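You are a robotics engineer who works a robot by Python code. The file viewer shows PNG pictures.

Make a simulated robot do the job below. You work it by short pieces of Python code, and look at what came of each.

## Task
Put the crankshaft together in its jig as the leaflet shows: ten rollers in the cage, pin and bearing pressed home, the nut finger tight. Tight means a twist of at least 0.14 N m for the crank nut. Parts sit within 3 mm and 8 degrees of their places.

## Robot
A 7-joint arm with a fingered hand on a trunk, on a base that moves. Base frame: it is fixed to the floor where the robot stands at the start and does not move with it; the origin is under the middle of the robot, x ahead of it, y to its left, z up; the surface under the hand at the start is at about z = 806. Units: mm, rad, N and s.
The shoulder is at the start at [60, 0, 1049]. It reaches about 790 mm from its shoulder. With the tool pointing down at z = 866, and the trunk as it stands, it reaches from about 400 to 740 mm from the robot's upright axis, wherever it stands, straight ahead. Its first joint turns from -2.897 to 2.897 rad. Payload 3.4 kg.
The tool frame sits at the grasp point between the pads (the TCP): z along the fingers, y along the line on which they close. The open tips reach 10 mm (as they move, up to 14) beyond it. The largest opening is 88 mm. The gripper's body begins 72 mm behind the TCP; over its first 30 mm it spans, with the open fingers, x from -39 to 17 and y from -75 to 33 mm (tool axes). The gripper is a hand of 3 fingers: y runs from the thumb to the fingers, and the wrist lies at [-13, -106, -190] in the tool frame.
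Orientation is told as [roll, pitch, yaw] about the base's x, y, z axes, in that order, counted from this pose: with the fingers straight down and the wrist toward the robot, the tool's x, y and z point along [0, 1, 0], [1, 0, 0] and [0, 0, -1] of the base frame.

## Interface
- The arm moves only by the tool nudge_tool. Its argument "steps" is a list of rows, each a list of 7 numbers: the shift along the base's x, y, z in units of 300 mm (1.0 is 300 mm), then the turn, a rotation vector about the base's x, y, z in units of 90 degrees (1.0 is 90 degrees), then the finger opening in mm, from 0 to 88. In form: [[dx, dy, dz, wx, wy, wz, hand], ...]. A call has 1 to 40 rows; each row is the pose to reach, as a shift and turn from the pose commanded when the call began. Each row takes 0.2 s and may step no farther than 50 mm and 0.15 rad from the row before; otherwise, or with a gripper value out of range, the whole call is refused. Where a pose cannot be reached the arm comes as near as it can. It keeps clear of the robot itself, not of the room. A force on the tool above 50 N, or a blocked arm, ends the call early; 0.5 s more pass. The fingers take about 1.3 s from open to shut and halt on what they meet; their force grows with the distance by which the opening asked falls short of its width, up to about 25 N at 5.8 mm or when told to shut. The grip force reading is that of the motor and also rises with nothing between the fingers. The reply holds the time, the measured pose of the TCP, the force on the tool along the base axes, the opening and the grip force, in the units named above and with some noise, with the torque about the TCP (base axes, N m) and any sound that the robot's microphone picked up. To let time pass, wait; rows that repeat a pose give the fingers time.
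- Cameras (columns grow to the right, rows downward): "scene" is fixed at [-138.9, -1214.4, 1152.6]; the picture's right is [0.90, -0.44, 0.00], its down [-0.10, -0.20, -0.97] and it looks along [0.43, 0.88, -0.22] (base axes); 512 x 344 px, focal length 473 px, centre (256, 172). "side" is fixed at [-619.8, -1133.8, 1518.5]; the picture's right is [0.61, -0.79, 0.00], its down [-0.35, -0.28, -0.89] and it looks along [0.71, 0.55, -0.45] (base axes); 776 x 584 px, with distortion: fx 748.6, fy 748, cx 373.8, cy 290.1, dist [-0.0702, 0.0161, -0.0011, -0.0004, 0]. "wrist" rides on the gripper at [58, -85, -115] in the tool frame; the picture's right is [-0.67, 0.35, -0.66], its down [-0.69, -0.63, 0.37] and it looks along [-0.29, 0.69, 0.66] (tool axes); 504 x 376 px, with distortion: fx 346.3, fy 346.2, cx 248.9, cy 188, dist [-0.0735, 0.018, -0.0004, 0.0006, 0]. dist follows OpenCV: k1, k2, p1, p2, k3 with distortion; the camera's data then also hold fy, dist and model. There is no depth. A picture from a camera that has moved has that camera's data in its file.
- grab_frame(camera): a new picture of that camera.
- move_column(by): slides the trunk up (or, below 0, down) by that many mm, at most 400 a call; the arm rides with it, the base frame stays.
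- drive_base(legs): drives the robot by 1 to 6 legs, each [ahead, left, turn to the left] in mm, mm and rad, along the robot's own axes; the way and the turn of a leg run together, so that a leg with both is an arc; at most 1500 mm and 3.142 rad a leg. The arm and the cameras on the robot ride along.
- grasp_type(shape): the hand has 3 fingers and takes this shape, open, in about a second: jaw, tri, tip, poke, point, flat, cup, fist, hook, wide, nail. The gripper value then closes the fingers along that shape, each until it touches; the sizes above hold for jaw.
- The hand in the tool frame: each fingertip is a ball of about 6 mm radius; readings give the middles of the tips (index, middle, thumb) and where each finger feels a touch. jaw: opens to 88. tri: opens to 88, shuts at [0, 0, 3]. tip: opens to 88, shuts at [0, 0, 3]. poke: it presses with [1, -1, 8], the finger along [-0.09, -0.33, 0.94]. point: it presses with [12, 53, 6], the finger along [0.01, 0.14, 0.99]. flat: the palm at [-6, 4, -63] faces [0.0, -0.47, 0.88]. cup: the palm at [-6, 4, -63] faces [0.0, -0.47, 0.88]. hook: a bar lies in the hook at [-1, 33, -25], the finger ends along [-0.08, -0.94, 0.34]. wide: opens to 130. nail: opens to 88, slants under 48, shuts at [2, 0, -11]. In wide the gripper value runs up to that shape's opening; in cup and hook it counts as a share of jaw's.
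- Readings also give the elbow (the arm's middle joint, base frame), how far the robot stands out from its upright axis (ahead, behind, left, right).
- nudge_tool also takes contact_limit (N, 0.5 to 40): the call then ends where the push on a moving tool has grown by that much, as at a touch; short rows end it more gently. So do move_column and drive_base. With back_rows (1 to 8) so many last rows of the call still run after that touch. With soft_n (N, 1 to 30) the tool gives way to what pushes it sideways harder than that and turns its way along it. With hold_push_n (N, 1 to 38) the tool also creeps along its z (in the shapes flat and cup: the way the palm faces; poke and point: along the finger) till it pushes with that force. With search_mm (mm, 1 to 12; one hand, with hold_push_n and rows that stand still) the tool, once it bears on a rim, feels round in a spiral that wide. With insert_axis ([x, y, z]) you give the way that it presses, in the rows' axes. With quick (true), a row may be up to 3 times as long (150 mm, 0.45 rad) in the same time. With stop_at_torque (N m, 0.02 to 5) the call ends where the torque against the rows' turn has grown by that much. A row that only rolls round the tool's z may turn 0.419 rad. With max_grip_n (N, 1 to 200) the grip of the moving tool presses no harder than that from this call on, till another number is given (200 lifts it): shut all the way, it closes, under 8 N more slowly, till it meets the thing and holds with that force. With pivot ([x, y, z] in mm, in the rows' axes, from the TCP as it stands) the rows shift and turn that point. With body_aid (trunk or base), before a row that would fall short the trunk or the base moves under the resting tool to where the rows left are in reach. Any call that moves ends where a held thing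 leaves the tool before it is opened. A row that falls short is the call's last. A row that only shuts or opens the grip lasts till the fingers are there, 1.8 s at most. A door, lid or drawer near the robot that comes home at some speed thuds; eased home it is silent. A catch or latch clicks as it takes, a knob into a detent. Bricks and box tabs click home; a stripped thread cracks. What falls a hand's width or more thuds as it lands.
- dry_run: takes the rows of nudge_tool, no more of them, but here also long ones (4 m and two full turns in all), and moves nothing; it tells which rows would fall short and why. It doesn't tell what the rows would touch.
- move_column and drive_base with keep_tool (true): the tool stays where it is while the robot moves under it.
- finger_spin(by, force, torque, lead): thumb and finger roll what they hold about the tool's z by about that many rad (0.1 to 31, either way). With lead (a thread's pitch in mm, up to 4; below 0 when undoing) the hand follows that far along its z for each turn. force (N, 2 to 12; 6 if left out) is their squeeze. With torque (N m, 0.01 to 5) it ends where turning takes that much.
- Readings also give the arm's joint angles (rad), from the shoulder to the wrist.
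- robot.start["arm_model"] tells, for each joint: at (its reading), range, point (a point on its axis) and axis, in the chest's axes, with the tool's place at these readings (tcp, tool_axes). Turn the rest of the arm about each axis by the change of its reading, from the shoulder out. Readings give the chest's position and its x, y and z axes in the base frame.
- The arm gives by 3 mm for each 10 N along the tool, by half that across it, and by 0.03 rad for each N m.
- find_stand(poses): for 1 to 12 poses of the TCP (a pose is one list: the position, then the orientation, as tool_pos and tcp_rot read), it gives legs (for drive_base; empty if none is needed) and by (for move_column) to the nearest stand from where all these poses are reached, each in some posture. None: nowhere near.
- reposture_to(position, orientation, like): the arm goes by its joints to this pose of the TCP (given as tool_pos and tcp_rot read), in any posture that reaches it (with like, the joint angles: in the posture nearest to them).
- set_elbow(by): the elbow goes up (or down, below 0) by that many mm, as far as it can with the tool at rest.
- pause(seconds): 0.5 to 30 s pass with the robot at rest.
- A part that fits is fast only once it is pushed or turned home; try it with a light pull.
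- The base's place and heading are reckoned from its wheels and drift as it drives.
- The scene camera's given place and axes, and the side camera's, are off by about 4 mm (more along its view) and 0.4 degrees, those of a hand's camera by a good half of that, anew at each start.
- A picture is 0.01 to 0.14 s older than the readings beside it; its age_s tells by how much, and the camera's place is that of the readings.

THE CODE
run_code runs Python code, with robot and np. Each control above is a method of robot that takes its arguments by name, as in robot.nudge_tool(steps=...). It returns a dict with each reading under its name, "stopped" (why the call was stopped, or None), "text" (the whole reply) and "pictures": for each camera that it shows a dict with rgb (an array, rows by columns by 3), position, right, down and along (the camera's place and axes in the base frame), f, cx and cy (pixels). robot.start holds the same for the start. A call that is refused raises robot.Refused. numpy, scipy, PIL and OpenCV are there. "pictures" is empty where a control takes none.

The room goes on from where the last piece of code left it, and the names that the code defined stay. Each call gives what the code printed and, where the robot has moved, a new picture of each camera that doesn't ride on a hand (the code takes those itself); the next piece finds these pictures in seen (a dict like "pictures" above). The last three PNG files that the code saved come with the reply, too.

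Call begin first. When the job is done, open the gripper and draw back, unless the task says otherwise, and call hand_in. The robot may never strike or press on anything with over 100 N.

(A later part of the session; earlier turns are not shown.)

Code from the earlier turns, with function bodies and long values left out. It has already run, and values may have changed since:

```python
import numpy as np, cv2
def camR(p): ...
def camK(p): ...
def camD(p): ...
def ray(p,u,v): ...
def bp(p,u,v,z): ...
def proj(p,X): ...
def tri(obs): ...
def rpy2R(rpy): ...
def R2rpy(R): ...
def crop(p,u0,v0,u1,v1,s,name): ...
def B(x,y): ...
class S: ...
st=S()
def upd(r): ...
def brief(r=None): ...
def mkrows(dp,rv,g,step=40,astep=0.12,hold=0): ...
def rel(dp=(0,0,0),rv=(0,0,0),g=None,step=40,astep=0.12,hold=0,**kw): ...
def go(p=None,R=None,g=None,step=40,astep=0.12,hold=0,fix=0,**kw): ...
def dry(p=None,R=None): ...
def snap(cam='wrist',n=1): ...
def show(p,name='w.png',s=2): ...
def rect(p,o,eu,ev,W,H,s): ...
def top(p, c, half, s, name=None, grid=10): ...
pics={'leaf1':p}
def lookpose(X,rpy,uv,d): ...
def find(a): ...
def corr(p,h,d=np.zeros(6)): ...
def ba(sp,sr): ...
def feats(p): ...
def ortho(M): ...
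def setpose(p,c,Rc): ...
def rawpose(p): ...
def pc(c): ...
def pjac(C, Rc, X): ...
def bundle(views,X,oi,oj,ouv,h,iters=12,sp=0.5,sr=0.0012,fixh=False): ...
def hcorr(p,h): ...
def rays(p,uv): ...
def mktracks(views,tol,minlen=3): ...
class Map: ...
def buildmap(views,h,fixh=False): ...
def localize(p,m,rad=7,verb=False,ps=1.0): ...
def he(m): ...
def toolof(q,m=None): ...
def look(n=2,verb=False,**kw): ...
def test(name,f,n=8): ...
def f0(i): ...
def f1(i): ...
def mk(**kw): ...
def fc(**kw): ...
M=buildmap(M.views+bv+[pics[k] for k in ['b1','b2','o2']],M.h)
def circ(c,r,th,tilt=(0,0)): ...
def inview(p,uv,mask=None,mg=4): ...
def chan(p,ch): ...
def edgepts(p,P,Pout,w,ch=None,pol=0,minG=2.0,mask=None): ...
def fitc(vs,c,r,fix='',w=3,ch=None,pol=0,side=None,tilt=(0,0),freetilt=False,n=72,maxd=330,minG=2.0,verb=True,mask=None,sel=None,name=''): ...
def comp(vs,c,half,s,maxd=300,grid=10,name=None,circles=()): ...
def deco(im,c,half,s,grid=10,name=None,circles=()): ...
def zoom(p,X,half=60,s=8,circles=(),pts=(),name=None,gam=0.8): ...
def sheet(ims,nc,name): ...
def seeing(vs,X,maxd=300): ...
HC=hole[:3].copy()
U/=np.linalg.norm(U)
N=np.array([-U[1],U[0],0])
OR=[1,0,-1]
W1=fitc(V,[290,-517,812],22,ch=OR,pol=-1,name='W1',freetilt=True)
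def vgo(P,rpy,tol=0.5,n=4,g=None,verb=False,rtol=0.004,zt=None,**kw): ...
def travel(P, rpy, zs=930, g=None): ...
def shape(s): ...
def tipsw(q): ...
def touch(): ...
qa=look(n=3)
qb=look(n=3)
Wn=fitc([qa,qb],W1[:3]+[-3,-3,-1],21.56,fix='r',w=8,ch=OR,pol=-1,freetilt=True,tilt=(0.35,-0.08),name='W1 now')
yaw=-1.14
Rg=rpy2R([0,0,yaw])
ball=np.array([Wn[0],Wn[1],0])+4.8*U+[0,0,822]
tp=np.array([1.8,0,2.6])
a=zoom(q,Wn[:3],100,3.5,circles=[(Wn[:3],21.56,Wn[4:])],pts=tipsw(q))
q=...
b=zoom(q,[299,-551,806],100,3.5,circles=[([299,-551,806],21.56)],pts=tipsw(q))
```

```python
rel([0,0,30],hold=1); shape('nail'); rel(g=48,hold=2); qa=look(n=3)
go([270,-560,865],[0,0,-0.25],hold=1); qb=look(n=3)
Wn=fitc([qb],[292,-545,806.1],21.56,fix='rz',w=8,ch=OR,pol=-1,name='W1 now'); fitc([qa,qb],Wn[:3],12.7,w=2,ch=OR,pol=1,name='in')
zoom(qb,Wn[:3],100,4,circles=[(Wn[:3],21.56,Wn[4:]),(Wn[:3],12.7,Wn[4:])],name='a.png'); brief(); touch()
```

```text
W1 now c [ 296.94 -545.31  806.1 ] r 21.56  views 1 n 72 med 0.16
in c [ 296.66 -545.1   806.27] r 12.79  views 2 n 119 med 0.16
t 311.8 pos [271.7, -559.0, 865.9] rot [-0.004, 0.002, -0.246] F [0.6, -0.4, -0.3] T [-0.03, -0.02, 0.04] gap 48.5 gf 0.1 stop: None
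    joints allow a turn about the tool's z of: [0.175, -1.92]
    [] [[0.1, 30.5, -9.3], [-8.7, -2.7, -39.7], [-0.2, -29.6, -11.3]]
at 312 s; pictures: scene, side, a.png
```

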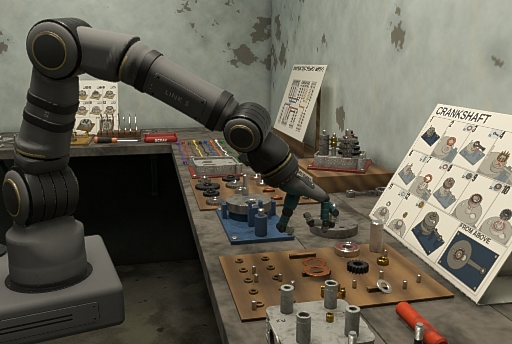

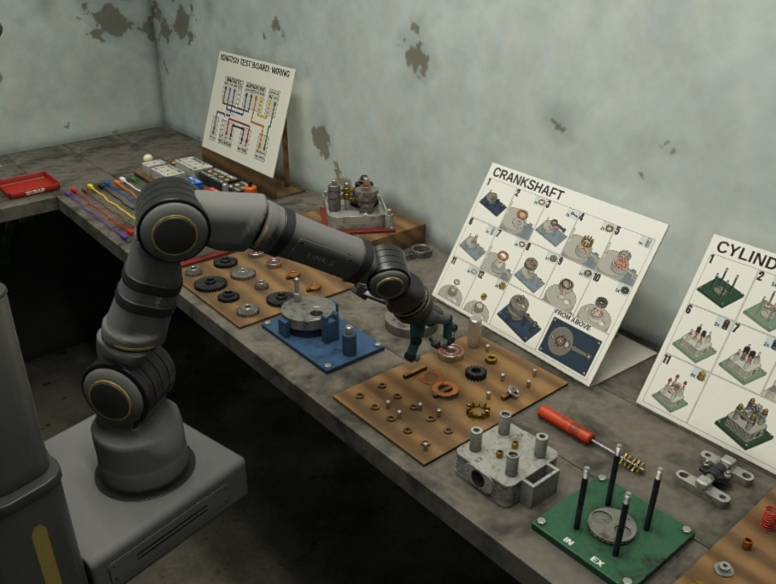

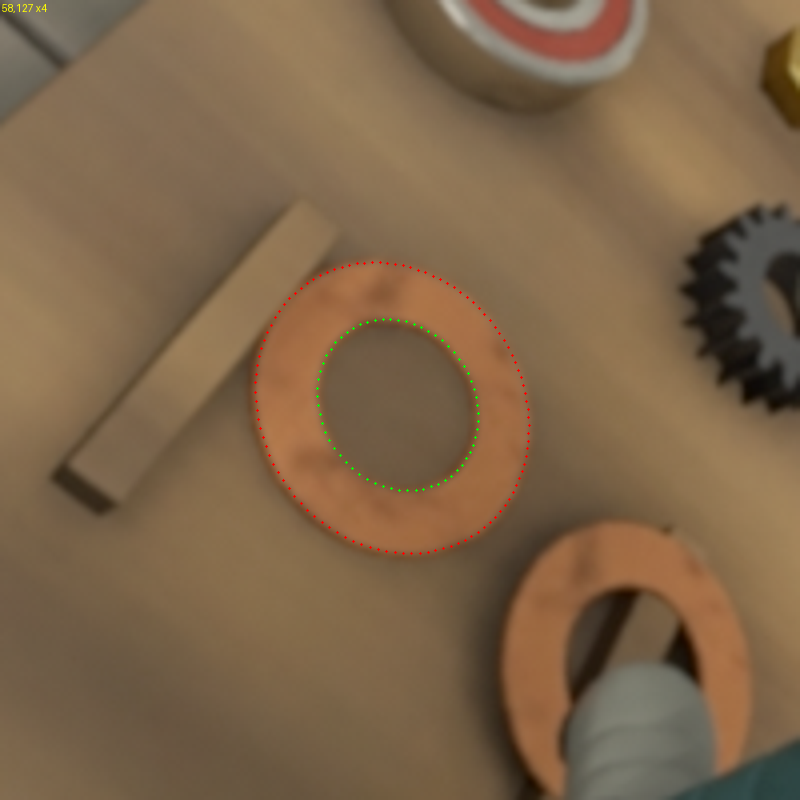

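```python
yaw=-0.225; Wc=np.array([296.8,-545.2,806.2])
q=vgo([Wc[0],Wc[1],815],[0,0,yaw]); q=vgo([Wc[0],Wc[1],806],[0,0,yaw],contact_limit=3)
rel(hold=7,hold_push_n=3); brief(); touch(); q=look(); print(q['P'])
zoom(q,Wc,100,4,circles=[(Wc,21.56)],pts=tipsw(q),name='a.png')
```

```text
at [ 296.71 -544.96  815.08] rpy [-0.     0.002 -0.224] err [ 0.09 -0.24 -0.08] n 57 sd [0.15 0.09 0.23]
at [ 296.24 -545.25  806.89] rpy [-0.002  0.002 -0.226] err [ 0.56  0.05 -0.89] n 52 sd [0.2  0.09 0.26]
t 318.3 pos [296.1, -544.8, 802.8] rot [-0.003, 0.002, -0.227] F [0.13, 0.22, 1.32] T [-0.01, 0.08, -0.02] gap 48.4 gf 0.1 stop: None
    touch: [[3.5, 29.1, -4.5], -, [-3.2, -27.1, -3.9]] | joints allow a turn about the tool's z of: [2.618, -2.094]
    ['touch: [[3.5, 29.1, -4.5], -, [-3.2, -27.1, -3.9]]'] [[0.0, 29.9, -10.0], [-8.7, -2.7, -39.7], [0.0, -29.4, -11.2]]
[ 296.711 -544.78   801.996]
at 318 s; pictures: scene, side, a.png
```

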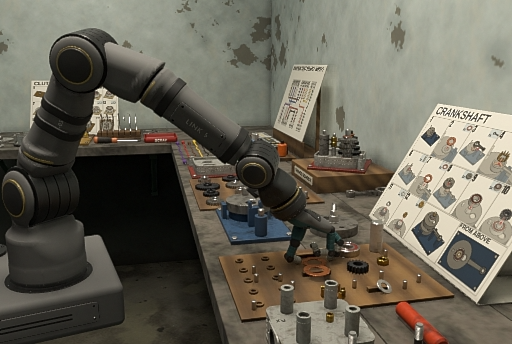

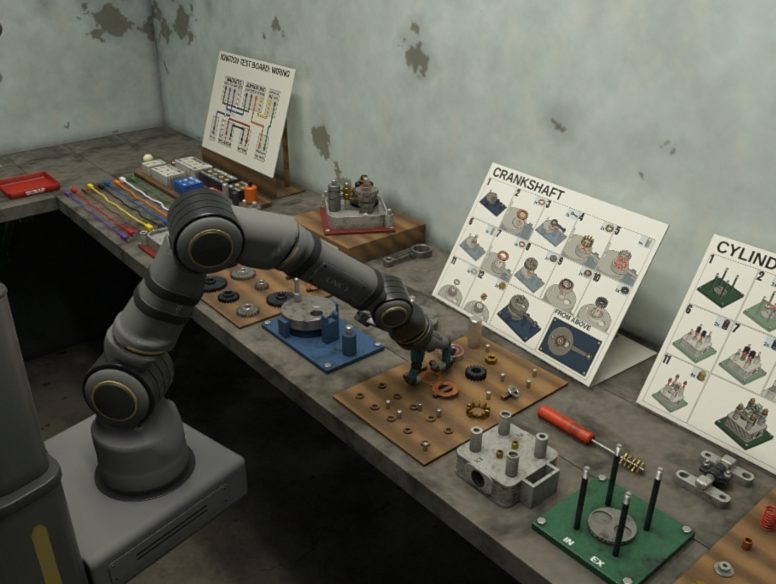

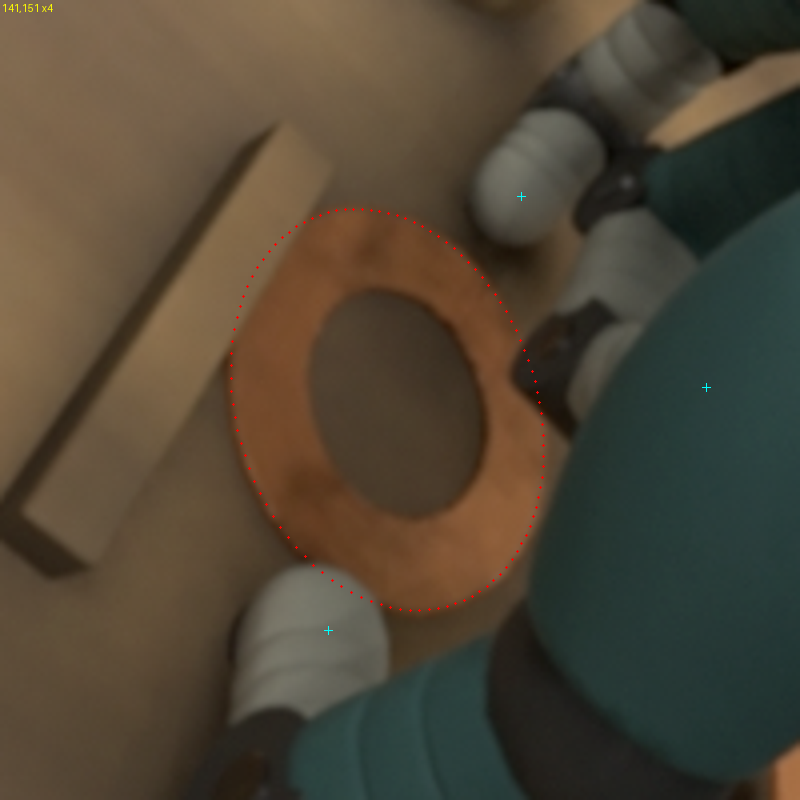

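```python
rel(g=0,hold=2,hold_push_n=3,max_grip_n=5); brief(); touch(); q=look()
a=zoom(q,Wc,100,3.5,circles=[(Wc,21.56)],pts=tipsw(q))
if st.r['finger_gap']>30:
    rel([0,0,12],step=4,hold=1); brief(); touch()
q=look(); print(q['P']); b=zoom(q,q['P']+[0,0,4],100,3.5,circles=[(Wc+[0,0,q['P'][2]-802],21.56)],pts=tipsw(q)); sheet([a,b],2,'a.png')
```

```text
t 319.6 pos [296.0, -545.0, 802.6] rot [-0.001, 0.0, -0.227] F [0.81, -0.08, 2.19] T [-0.01, -0.03, -0.01] gap 37.9 gf 4.7 stop: None
    touch: [[-0.8, 22.0, -4.8], -, [-1.9, -22.9, -4.9]] | joints allow a turn about the tool's z of: [2.618, -2.094]
    ['touch: [[-0.8, 22.0, -4.8], -, [-1.9, -22.9, -4.9]]'] [[1.2, 25.7, -9.9], [-8.1, -3.0, -43.1], [1.3, -26.3, -11.2]]
t 321.2 pos [297.6, -543.1, 812.6] rot [-0.001, 0.002, -0.225] F [0.3, -1.8, 0.1] T [-0.02, -0.01, -0.04] gap 23.9 gf 0.0 stop: stopped in row 4: the held thing left the tool; the commanded pose is now the measured one
    joints allow a turn about the tool's z of: [2.618, -1.92] | stopped in row 4: the held thing left the tool; the commanded pose is now the measured one
    [] [[2.6, 15.2, -11.4], [-7.7, -2.8, -40.5], [1.1, -19.8, -11.0]]
[ 296.393 -543.765  812.445]
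at 321 s; pictures: scene, side, a.png
```

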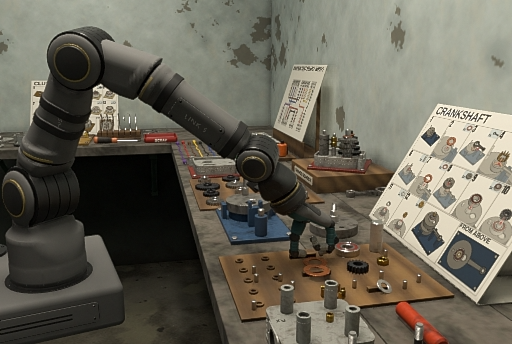

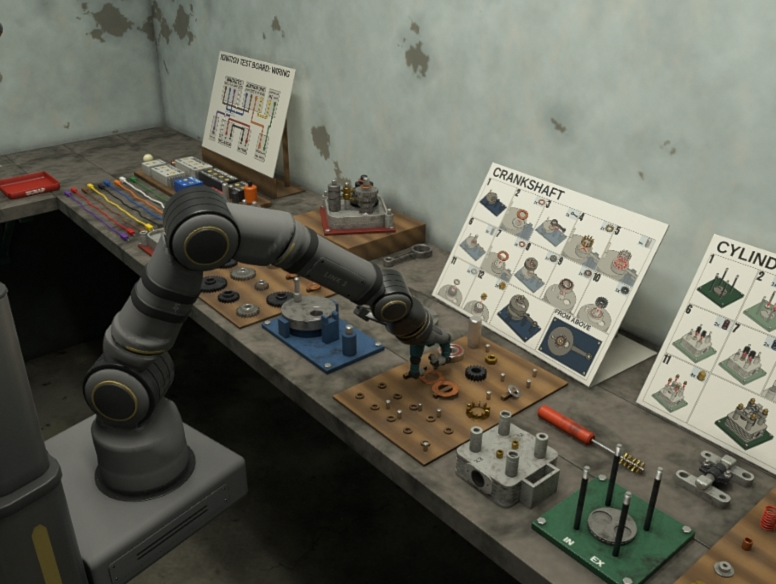

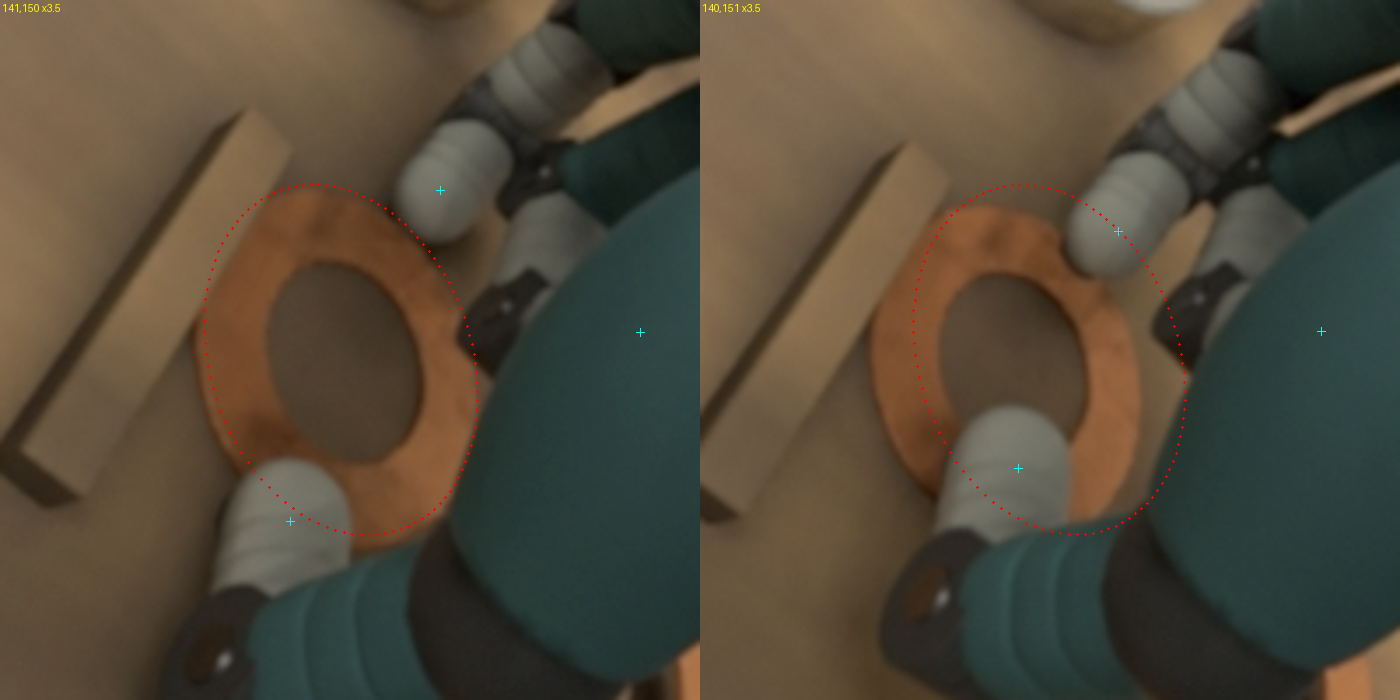

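```python
rel([0,0,10],g=19,hold=2); go([270,-560,850],[0,0,-0.225],hold=1); qb=look(n=3)
Wn=fitc([qb],Wc,21.56,fix='rz',w=8,ch=OR,pol=-1,name='W1 now'); Wc=Wn[:3].copy()
yaw=-0.225; Rg=rpy2R([0,0,yaw]); T=Wc-Rg@np.array([2,17.1,0])
q=vgo([T[0],T[1],815],[0,0,yaw]); q=vgo([T[0],T[1],806.5],[0,0,yaw],contact_limit=3)
rel(hold=9,hold_push_n=3); brief(); touch(); q=look(); print(q['P'])
zoom(q,Wc,100,4,circles=[(Wc,21.56)],pts=tipsw(q),name='a.png')
```

```text
W1 now c [ 298.37 -546.39  806.2 ] r 21.56  views 1 n 64 med 0.11
at [ 280.9  -544.43  815.23] rpy [-0.001  0.002 -0.226] err [ 0.36 -0.09 -0.23] n 66 sd [0.22 0.11 0.28]
at [ 281.12 -544.65  805.45] rpy [-0.002  0.001 -0.226] err [0.14 0.13 1.05] n 61 sd [0.25 0.17 0.27]
t 329.9 pos [281.3, -544.9, 801.9] rot [-0.001, 0.0, -0.225] F [0.51, -0.04, 1.56] T [-0.03, -0.03, 0.0] gap 19.5 gf 0.0 stop: None
    touch: [[4.6, 11.8, -5.4], -, -] | joints allow a turn about the tool's z of: [0.175, -2.269]
    ['touch: [[4.6, 11.8, -5.4], -, -]'] [[2.5, 15.4, -11.0], [-7.5, -2.4, -39.5], [1.4, -16.2, -11.9]]
[ 281.83 -544.41  800.92]
at 330 s; pictures: scene, side, a.png
```

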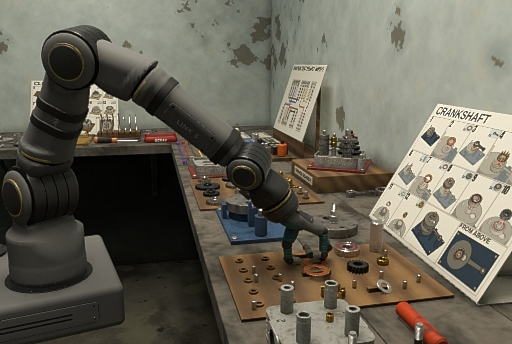

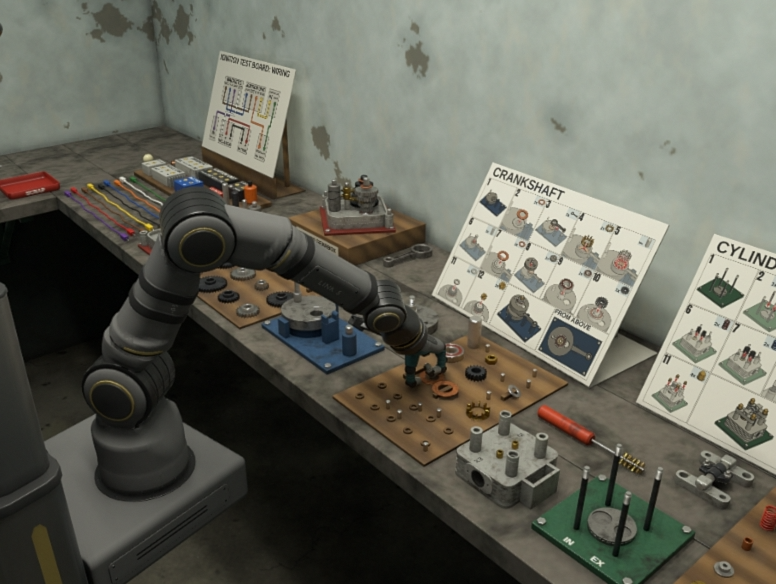

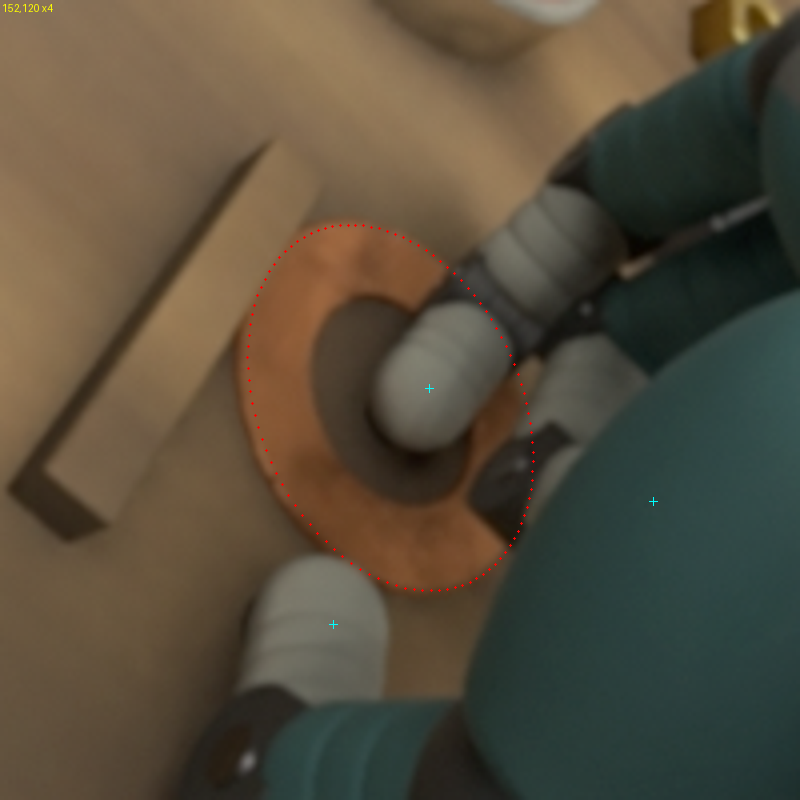

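```python
rel(hold=4,hold_push_n=3); brief(); touch()
rel(g=0,hold=3,hold_push_n=3,max_grip_n=5); brief(); touch(); q=look(); z0=q['P'][2]
a=zoom(q,Wc,100,3.5,circles=[(Wc,21.56)],pts=tipsw(q))
rel([0,0,8],step=4,hold=2); brief(); touch()
q=look(); print(q['P']); b=zoom(q,Wc+[0,0,q['P'][2]-z0],100,3.5,circles=[(Wc+[0,0,q['P'][2]-z0],21.56)],pts=tipsw(q)); sheet([a,b],2,'a.png')
```

```text
t 331.1 pos [281.0, -544.9, 801.8] rot [-0.001, 0.0, -0.225] F [0.74, 0.42, 2.75] T [0.0, -0.02, 0.0] gap 19.7 gf 0.0 stop: None
    touch: [[4.8, 12.8, -5.0], -, [0.2, -13.2, -4.7]] | joints allow a turn about the tool's z of: [0.175, -2.269]
    ['touch: [[4.8, 12.8, -5.0], -, [0.2, -13.2, -4.7]]'] [[2.2, 16.5, -10.8], [-7.5, -2.4, -39.5], [2.2, -15.5, -10.9]]
t 332.6 pos [280.8, -545.4, 801.5] rot [-0.001, 0.002, -0.227] F [0.9, -0.4, 3.22] T [-0.01, -0.01, -0.03] gap 4.8 gf 5.5 stop: None
    touch: [[2.9, 4.5, -5.4], -, [4.6, -7.3, -5.7]] | joints allow a turn about the tool's z of: [0.175, -2.269]
    ['touch: [[2.9, 4.5, -5.4], -, [4.6, -7.3, -5.7]]'] [[3.5, 6.9, -10.8], [-6.5, -2.8, -42.6], [2.5, -10.9, -11.9]]
t 333.5 pos [281.8, -544.7, 807.1] rot [-0.001, 0.002, -0.225] F [0.03, 0.22, -0.23] T [0.0, -0.01, -0.02] gap 4.3 gf 5.0 stop: None
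    touch: [[1.9, 3.4, -5.4], -, [2.7, -6.2, -5.4]] | joints allow a turn about the tool's z of: [0.175, -2.094]
    ['touch: [[1.9, 3.4, -5.4], -, [2.7, -6.2, -5.4]]'] [[2.7, 7.0, -9.9], [-7.1, -2.4, -47.5], [1.8, -9.6, -12.2]]
[ 281.467 -544.199  807.246]
at 334 s; pictures: scene, side, a.png
```

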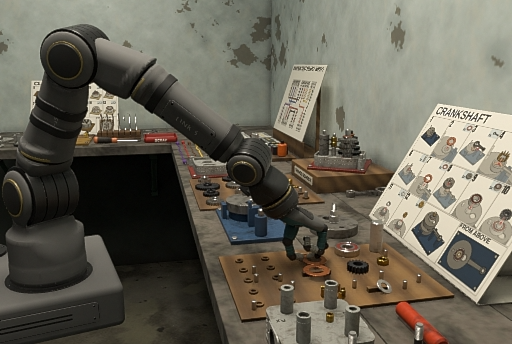

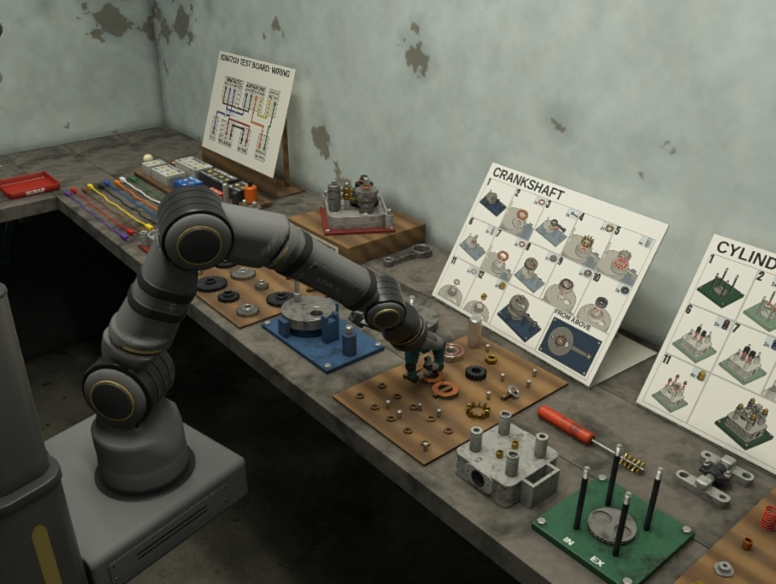

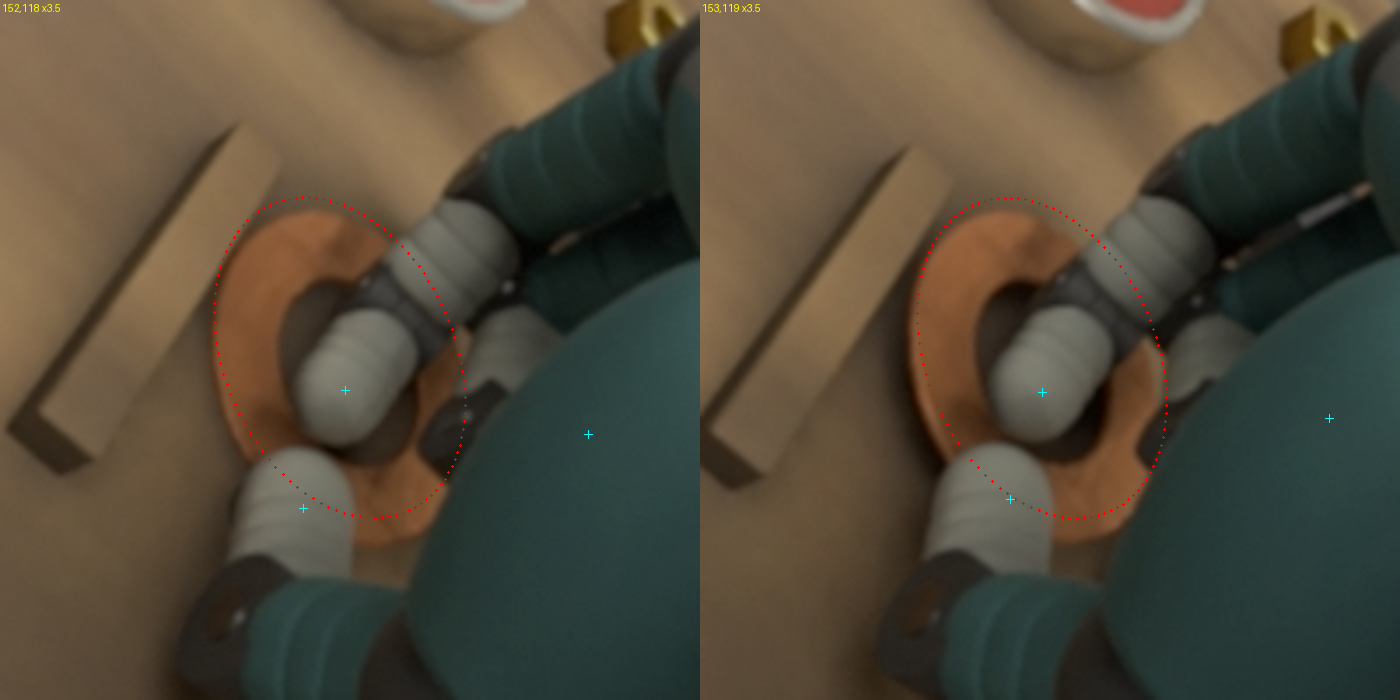

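```python
rel([0,0,24],step=8); brief()
travel([HC[0]-15*N[0],HC[1]-15*N[1],870],[0,0,-0.225],zs=900); brief(); touch()
q=look(n=3,verb=True); FULL=np.full((376,504),255,np.uint8)
c0=q['P']+q['R']@np.array([1,15,-5])
def orsel(r):
    def f(th,p):
        return np.ones(len(th),bool)
    return f
Wh=fitc([q],c0,21.56,fix='rz',w=8,ch=OR,pol=-1,mask=FULL,minG=4,name='held'); Wh=fitc([q],Wh[:3],21.56,fix='r',w=2,ch=OR,pol=-1,mask=FULL,minG=4,freetilt=True,name='held')
print(q['R'].T@(Wh[:3]-q['P']))
zoom(q,Wh[:3]-[0,0,10],110,4.5,circles=[(Wh[:3],21.56,Wh[4:]),(Wh[:3],12.7,Wh[4:]),(HC+[0,0,1.9],22.8)],pts=tipsw(q),name='a.png')
```

```text
t 334.8 pos [280.8, -543.6, 832.5] rot [-0.003, 0.002, -0.225] F [-1.0, 0.1, 0.1] T [0.01, -0.01, 0.0] gap 4.3 gf 5.1 stop: None
    touch: [[2.1, 3.3, -6.0], -, [2.8, -6.3, -6.6]] | joints allow a turn about the tool's z of: [0.175, -2.094]
t 340.6 pos [276.1, -287.8, 869.4] rot [0.002, -0.002, -0.221] F [0.3, 0.0, 0.0] T [-0.03, -0.01, 0.01] gap 4.1 gf 5.4 stop: None
    touch: [[2.5, 2.0, -6.1], -, [2.7, -7.3, -6.2]] | joints allow a turn about the tool's z of: [2.793, 0.0]
    ['touch: [[2.5, 2.0, -6.1], -, [2.7, -7.3, -6.2]]'] [[3.4, 5.4, -11.9], [-7.1, -2.4, -47.5], [0.3, -10.5, -10.6]]
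loc n 213 / 247 med 0.25 d [ 0.001  0.697 -1.51 ] [ 0.397  1.048 -0.86 ] sd tcp [0.044 0.024 0.088]
held c [ 290.44 -288.91  874.55] r 21.56  views 1 n 36 med 0.49
held c [ 289.79 -288.04  876.49] r 21.56 tilt [ 0.023 -0.087] views 1 n 42 med 0.14
[ 1.976 13.334 -6.945]
at 341 s; pictures: scene, side, a.png
```

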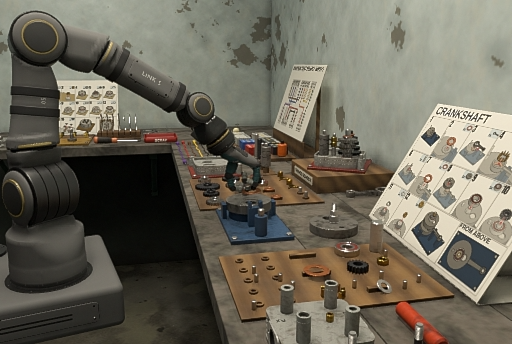

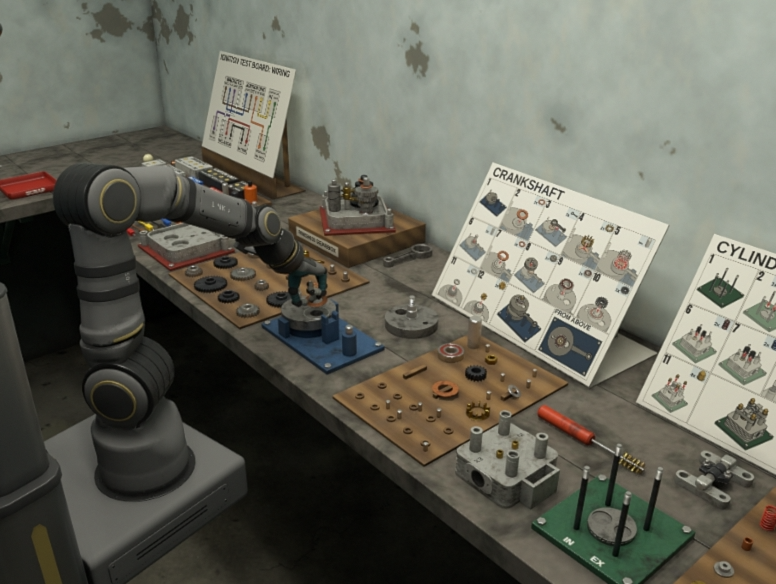

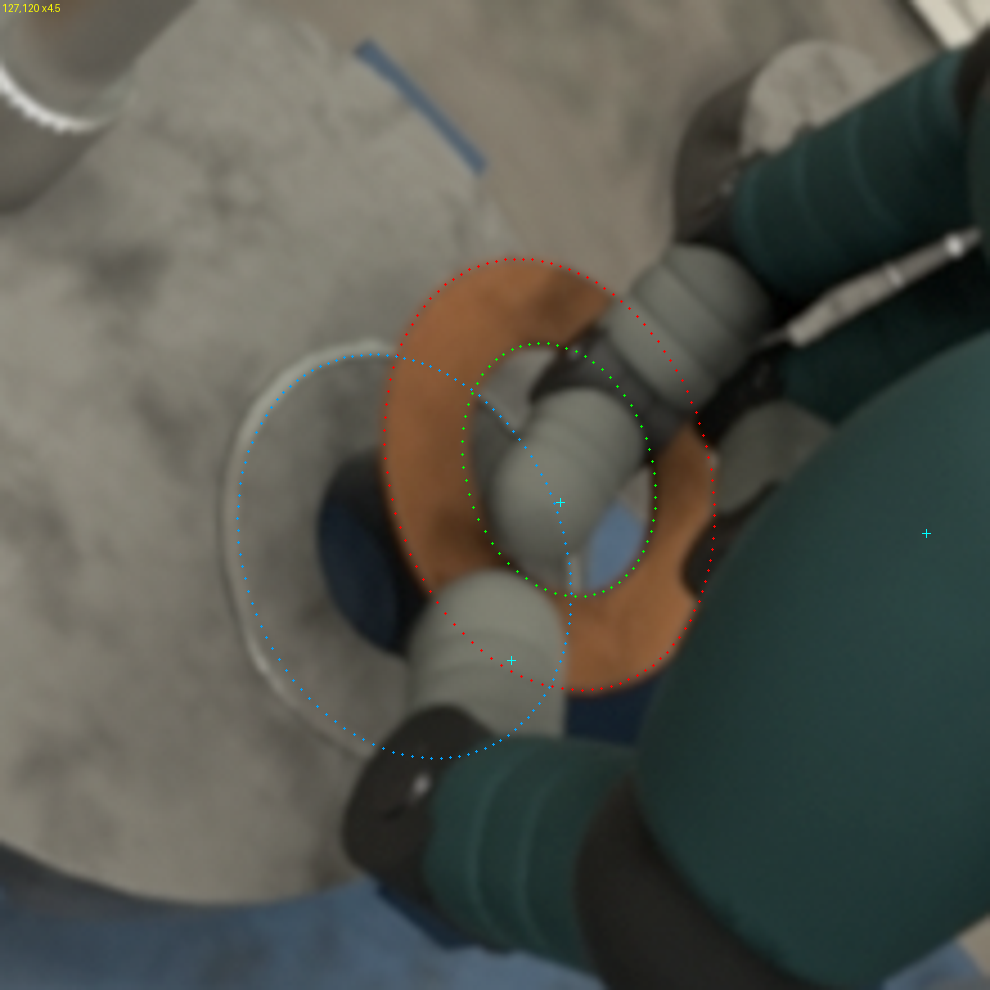

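```python
off=np.array([1.8,14.0,0]); Rg=rpy2R([0,0,-0.225]); T=HC-Rg@off
q=vgo([T[0],T[1],857],[0,0,-0.225]); q=vgo([T[0],T[1],850],[0,0,-0.225],tol=0.4,contact_limit=2); brief(); q=look(n=3)
Wh=fitc([q],q['P']+q['R']@np.array([2,13.4,-6.9]),21.56,fix='r',w=2,ch=OR,pol=-1,mask=FULL,minG=4,freetilt=True,tilt=(0.02,-0.08),name='held'); print(Wh[:3]-HC)
zoom(q,Wh[:3],70,7,circles=[(Wh[:3],21.56,Wh[4:]),(Wh[:3],12.7,Wh[4:]),(HC+[0,0,1.9],22.8)],name='a.png')
```

```text
at [ 275.41 -288.96  856.94] rpy [ 0.001 -0.003 -0.22 ] err [0.2  0.21 0.06] n 199 sd [0.05 0.02 0.08]
at [ 275.75 -288.51  850.78] rpy [ 0.001 -0.002 -0.219] err [-0.14 -0.25 -0.78] n 196 sd [0.05 0.03 0.08]
t 343.4 pos [276.2, -287.1, 851.1] rot [0.002, -0.002, -0.221] F [0.3, 0.0, -0.7] T [0.03, -0.01, 0.01] gap 4.1 gf 5.3 stop: None
    touch: [[3.6, 2.2, -6.1], -, [2.9, -6.7, -6.0]] | joints allow a turn about the tool's z of: [2.967, 0.0]
held c [ 289.39 -289.64  857.58] r 21.56 tilt [ 0.03  -0.114] views 1 n 43 med 0.18
[-0.269  0.48   9.497]
at 343 s; pictures: scene, side, a.png
```

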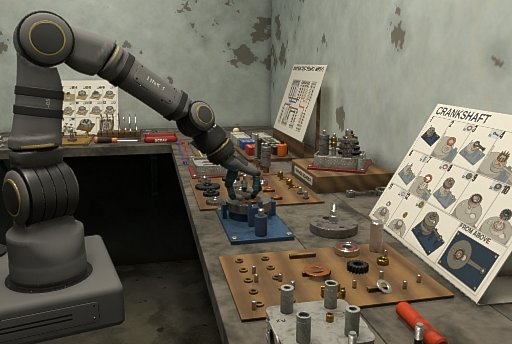

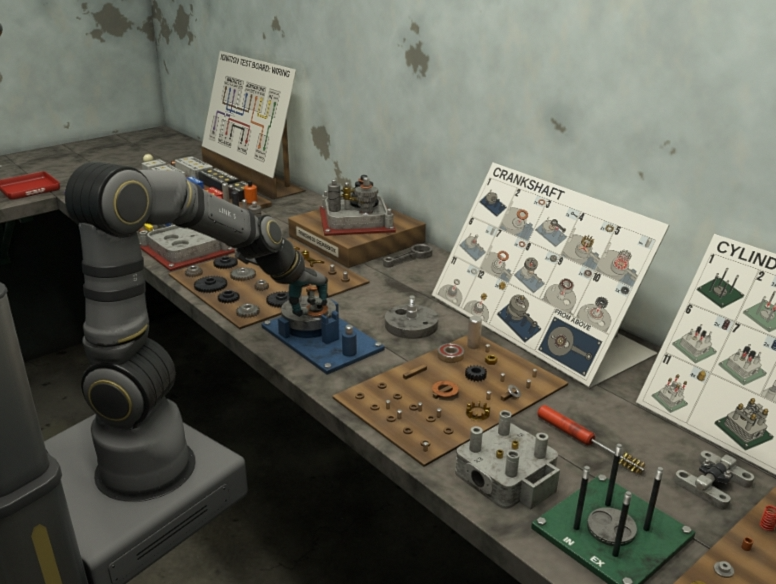

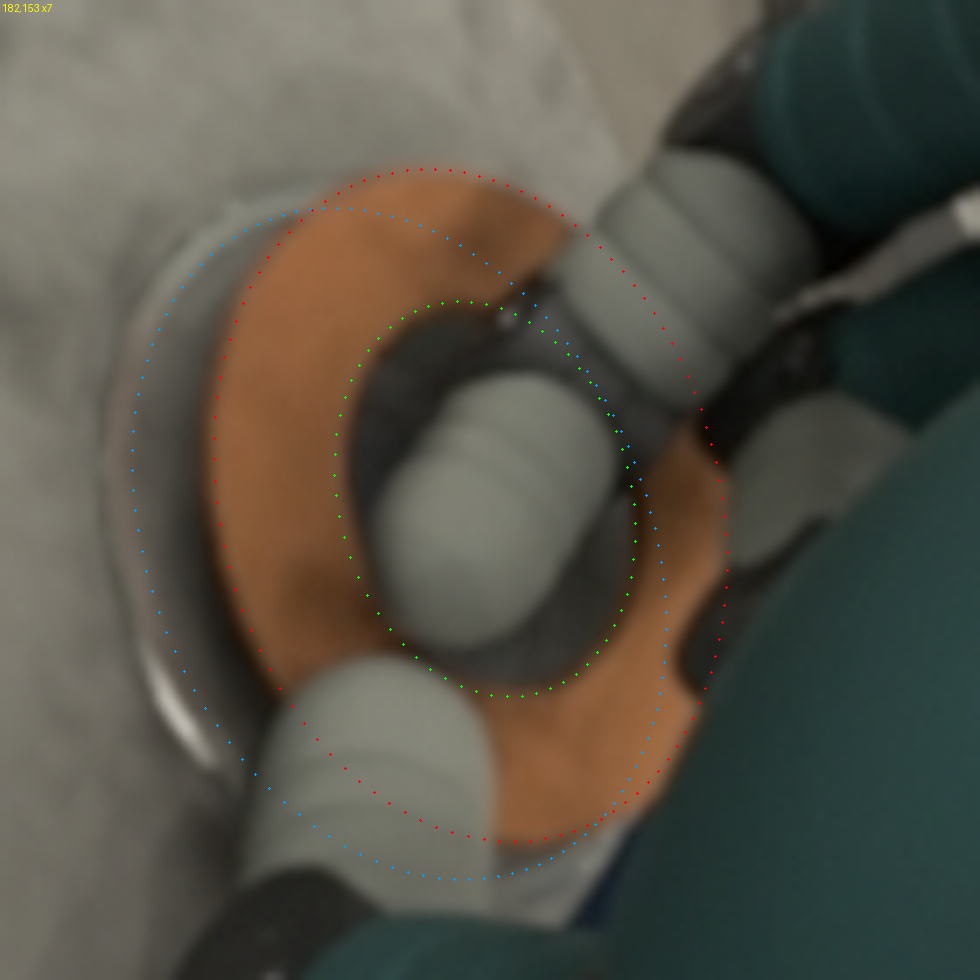

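```python
rel([0,0,-6],step=0.6,contact_limit=1.3); brief(); q=look(); print(q['P'],T)
rel(g=12,hold=2); brief(); q=look(); a=zoom(q,HC,70,5,circles=[(HC+[0,0,2],21.56)])
rel([0,0,25],step=5); go([265,-305,900],[0,0,-0.225],g=40); q=look(n=3)
Wp=fitc([q],HC+[0,0,2],21.56,fix='r',w=3,ch=OR,pol=-1,freetilt=True,name='placed'); print(Wp[:3]-HC)
sheet([a,zoom(q,HC,70,5,circles=[(HC+[0,0,2],21.56)])],2,'a.png')
```

```text
t 345.8 pos [275.3, -288.1, 846.6] rot [0.002, -0.002, -0.221] F [0.3, 0.1, 0.7] T [0.01, 0.01, 0.01] gap 4.1 gf 5.1 stop: stopped in row 10: the force on the tool changed by as much as was asked; the commanded pose now lies on the row's line, as far along as the tool got
    touch: [[2.7, 1.9, -5.8], -, [2.3, -6.8, -5.9]] | joints allow a turn about the tool's z of: [0.0, 0.0] | stopped in row 10: the force on the tool changed by as much as was asked; the commanded pose now lies on the row's line, as far along as the tool got
[ 275.602 -288.178  845.959] [ 275.611 -288.752  848.086]
t 347.3 pos [274.3, -287.8, 845.4] rot [0.002, -0.002, -0.221] F [-0.12, 0.06, 0.21] T [-0.03, 0.01, 0.02] gap 12.8 gf 0.1 stop: None
    touch: [-, -, [0.0, -8.7, -4.9]] | joints allow a turn about the tool's z of: [0.0, 0.0]
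placed c [ 290.03 -290.38  848.96] r 21.56 tilt [0.003 0.001] views 1 n 61 med 0.07
[ 0.374 -0.255  0.875]
at 350 s; pictures: scene, side, a.png
```

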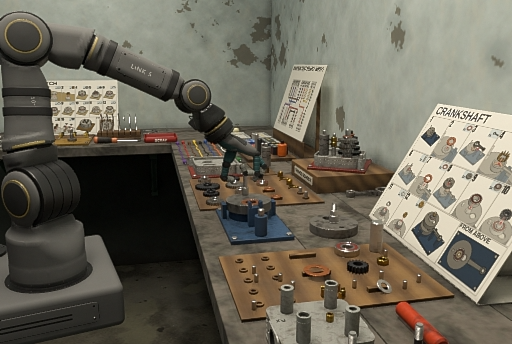

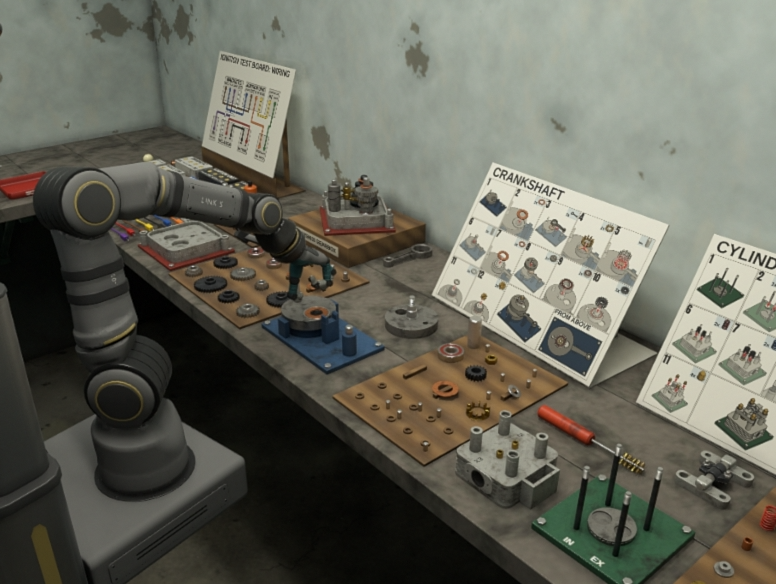

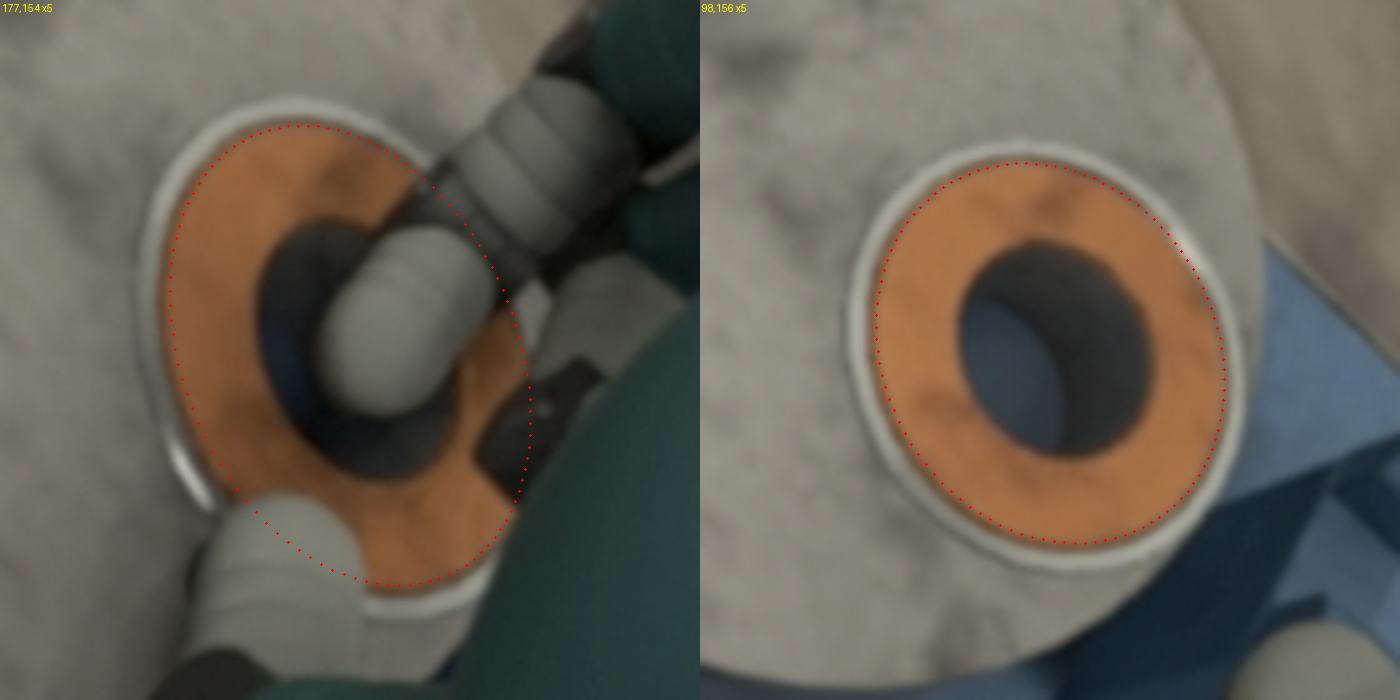

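```python
go([330,-300,980],[0,0,-0.2]); shape('jaw')
upd(robot.reposture_to(position=[400,-280,980],orientation=[0,0,-0.2],like=[0.0,0.3,0,1.4,0,0.9,0])); brief(); print(st.r['joint angles'],st.r['elbow'])
qa=look(n=3,verb=True)
go([400,-230,960],[0,0,0.25],hold=1); qb=look(n=3,verb=True)
a=top(qa,[560,-270,800],210,2.4,grid=50); b=top(qb,[560,-270,800],210,2.4,grid=50); 
sheet([a,b],2,'a.png')
s=robot.start['pictures']['side']; sc=robot.start['pictures']['scene']
print(tri([(s,199,293),(sc,177,176)]), tri([(s,201,327),(sc,178,205)]))
```

```text
t 354.3 pos [399.9, -280.4, 979.0] rot [0.001, 0.001, -0.199] F [-0.6, 0.6, 0.3] T [-0.02, 0.0, 0.01] gap 79.6 gf 0.1 stop: None
[-0.276, 0.33, -0.225, 1.346, -0.129, 0.853, 0.339] [-18.5, -291.6, 1168.1]
loc n 16 / 36 med 0.67 d [-0.616 -0.242  0.044] [ 0.021  0.094 -0.099] sd tcp [0.226 0.258 0.343]
loc n 2 / 11 med 0.93 d [ 1.421 -0.926  0.352] [-0.851 -1.426 -0.207] sd tcp [0.288 0.235 0.483]
(array([186.208, -84.185, 872.55 ]), [array([ 0.6, -1.4]), array([-0.6,  1. ])]) (array([188.677, -74.467, 793.141]), [array([ 0.5, -1.5]), array([-0.6,  1. ])])
at 357 s; pictures: scene, side
```

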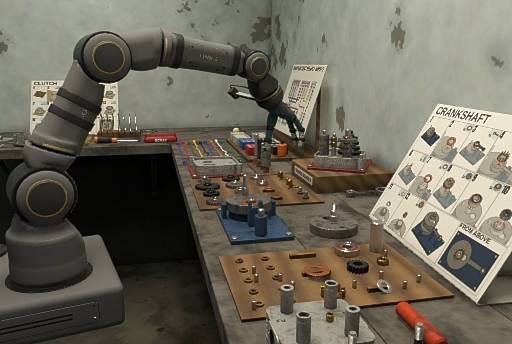

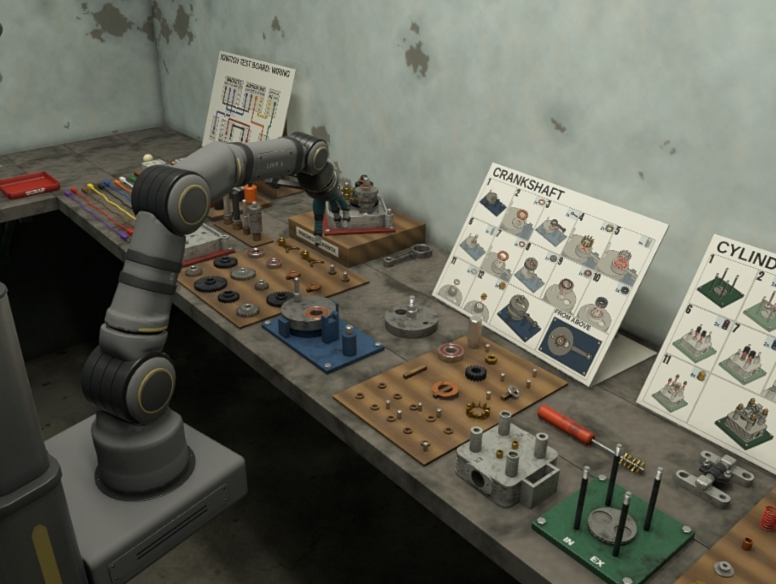

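```python
a=top(qa,[560,-270,800],210,1.8,grid=50); b=top(qb,[560,-270,800],210,1.8,grid=50); 
sheet([a,b],2,'a.png')
vs=[qa,qb,hcorr(pics['o1'],M.h)]
print([bp(pics['o1'],25,77,814),bp(pics['o1'],72,26,814)])
```

```text
[array([ 627.713, -200.93 ,  814.   ]), array([ 724.36 , -224.242,  814.   ])]
at 357 s; pictures: a.png
```

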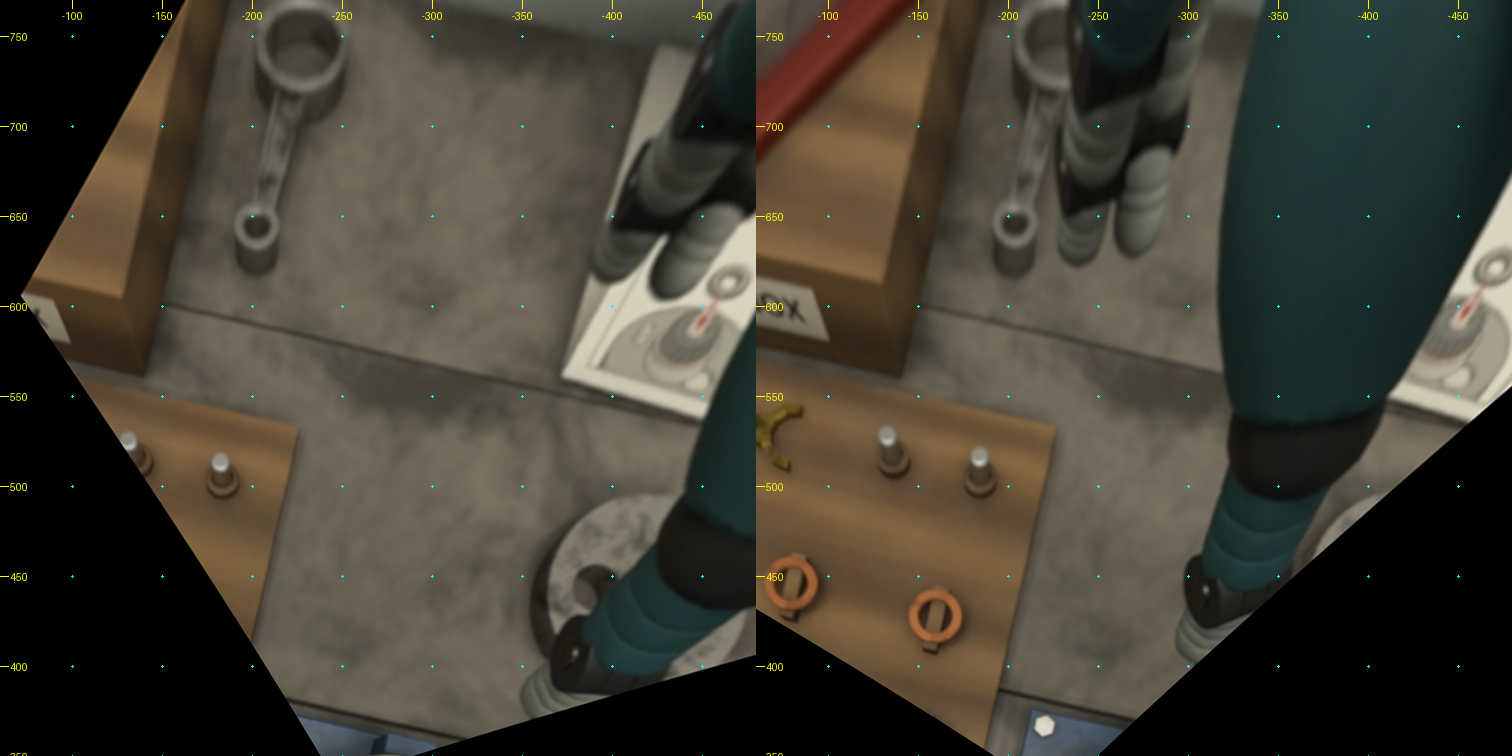

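```python
ps=snap('side',n=3); pc_=snap('scene',n=3); ch=np.array(st.r['chest position']); print(ch)
crop(ps,0,350,300,584,4,'a.png'); 
for uv in [(245,467),(246,492)]:
    for z in (777,760,740): print(uv,z,bp(ps,*uv,z)-ch)
print(tri([(ps,245,470),(pc_,121,281)])[0]-ch)
```

```text
[-191.8 -316.8  930.1]
(245, 467) 777 [ 149.891 -122.735 -153.1  ]
(245, 467) 760 [ 163.14  -106.818 -170.1  ]
(245, 467) 740 [ 178.727  -88.092 -190.1  ]
(246, 492) 777 [ 112.356 -164.207 -153.1  ]
(246, 492) 760 [ 124.744 -149.241 -170.1  ]
(246, 492) 740 [ 139.319 -131.634 -190.1  ]
[ 165.174 -110.547 -158.852]
at 359 s; pictures: a.png
```

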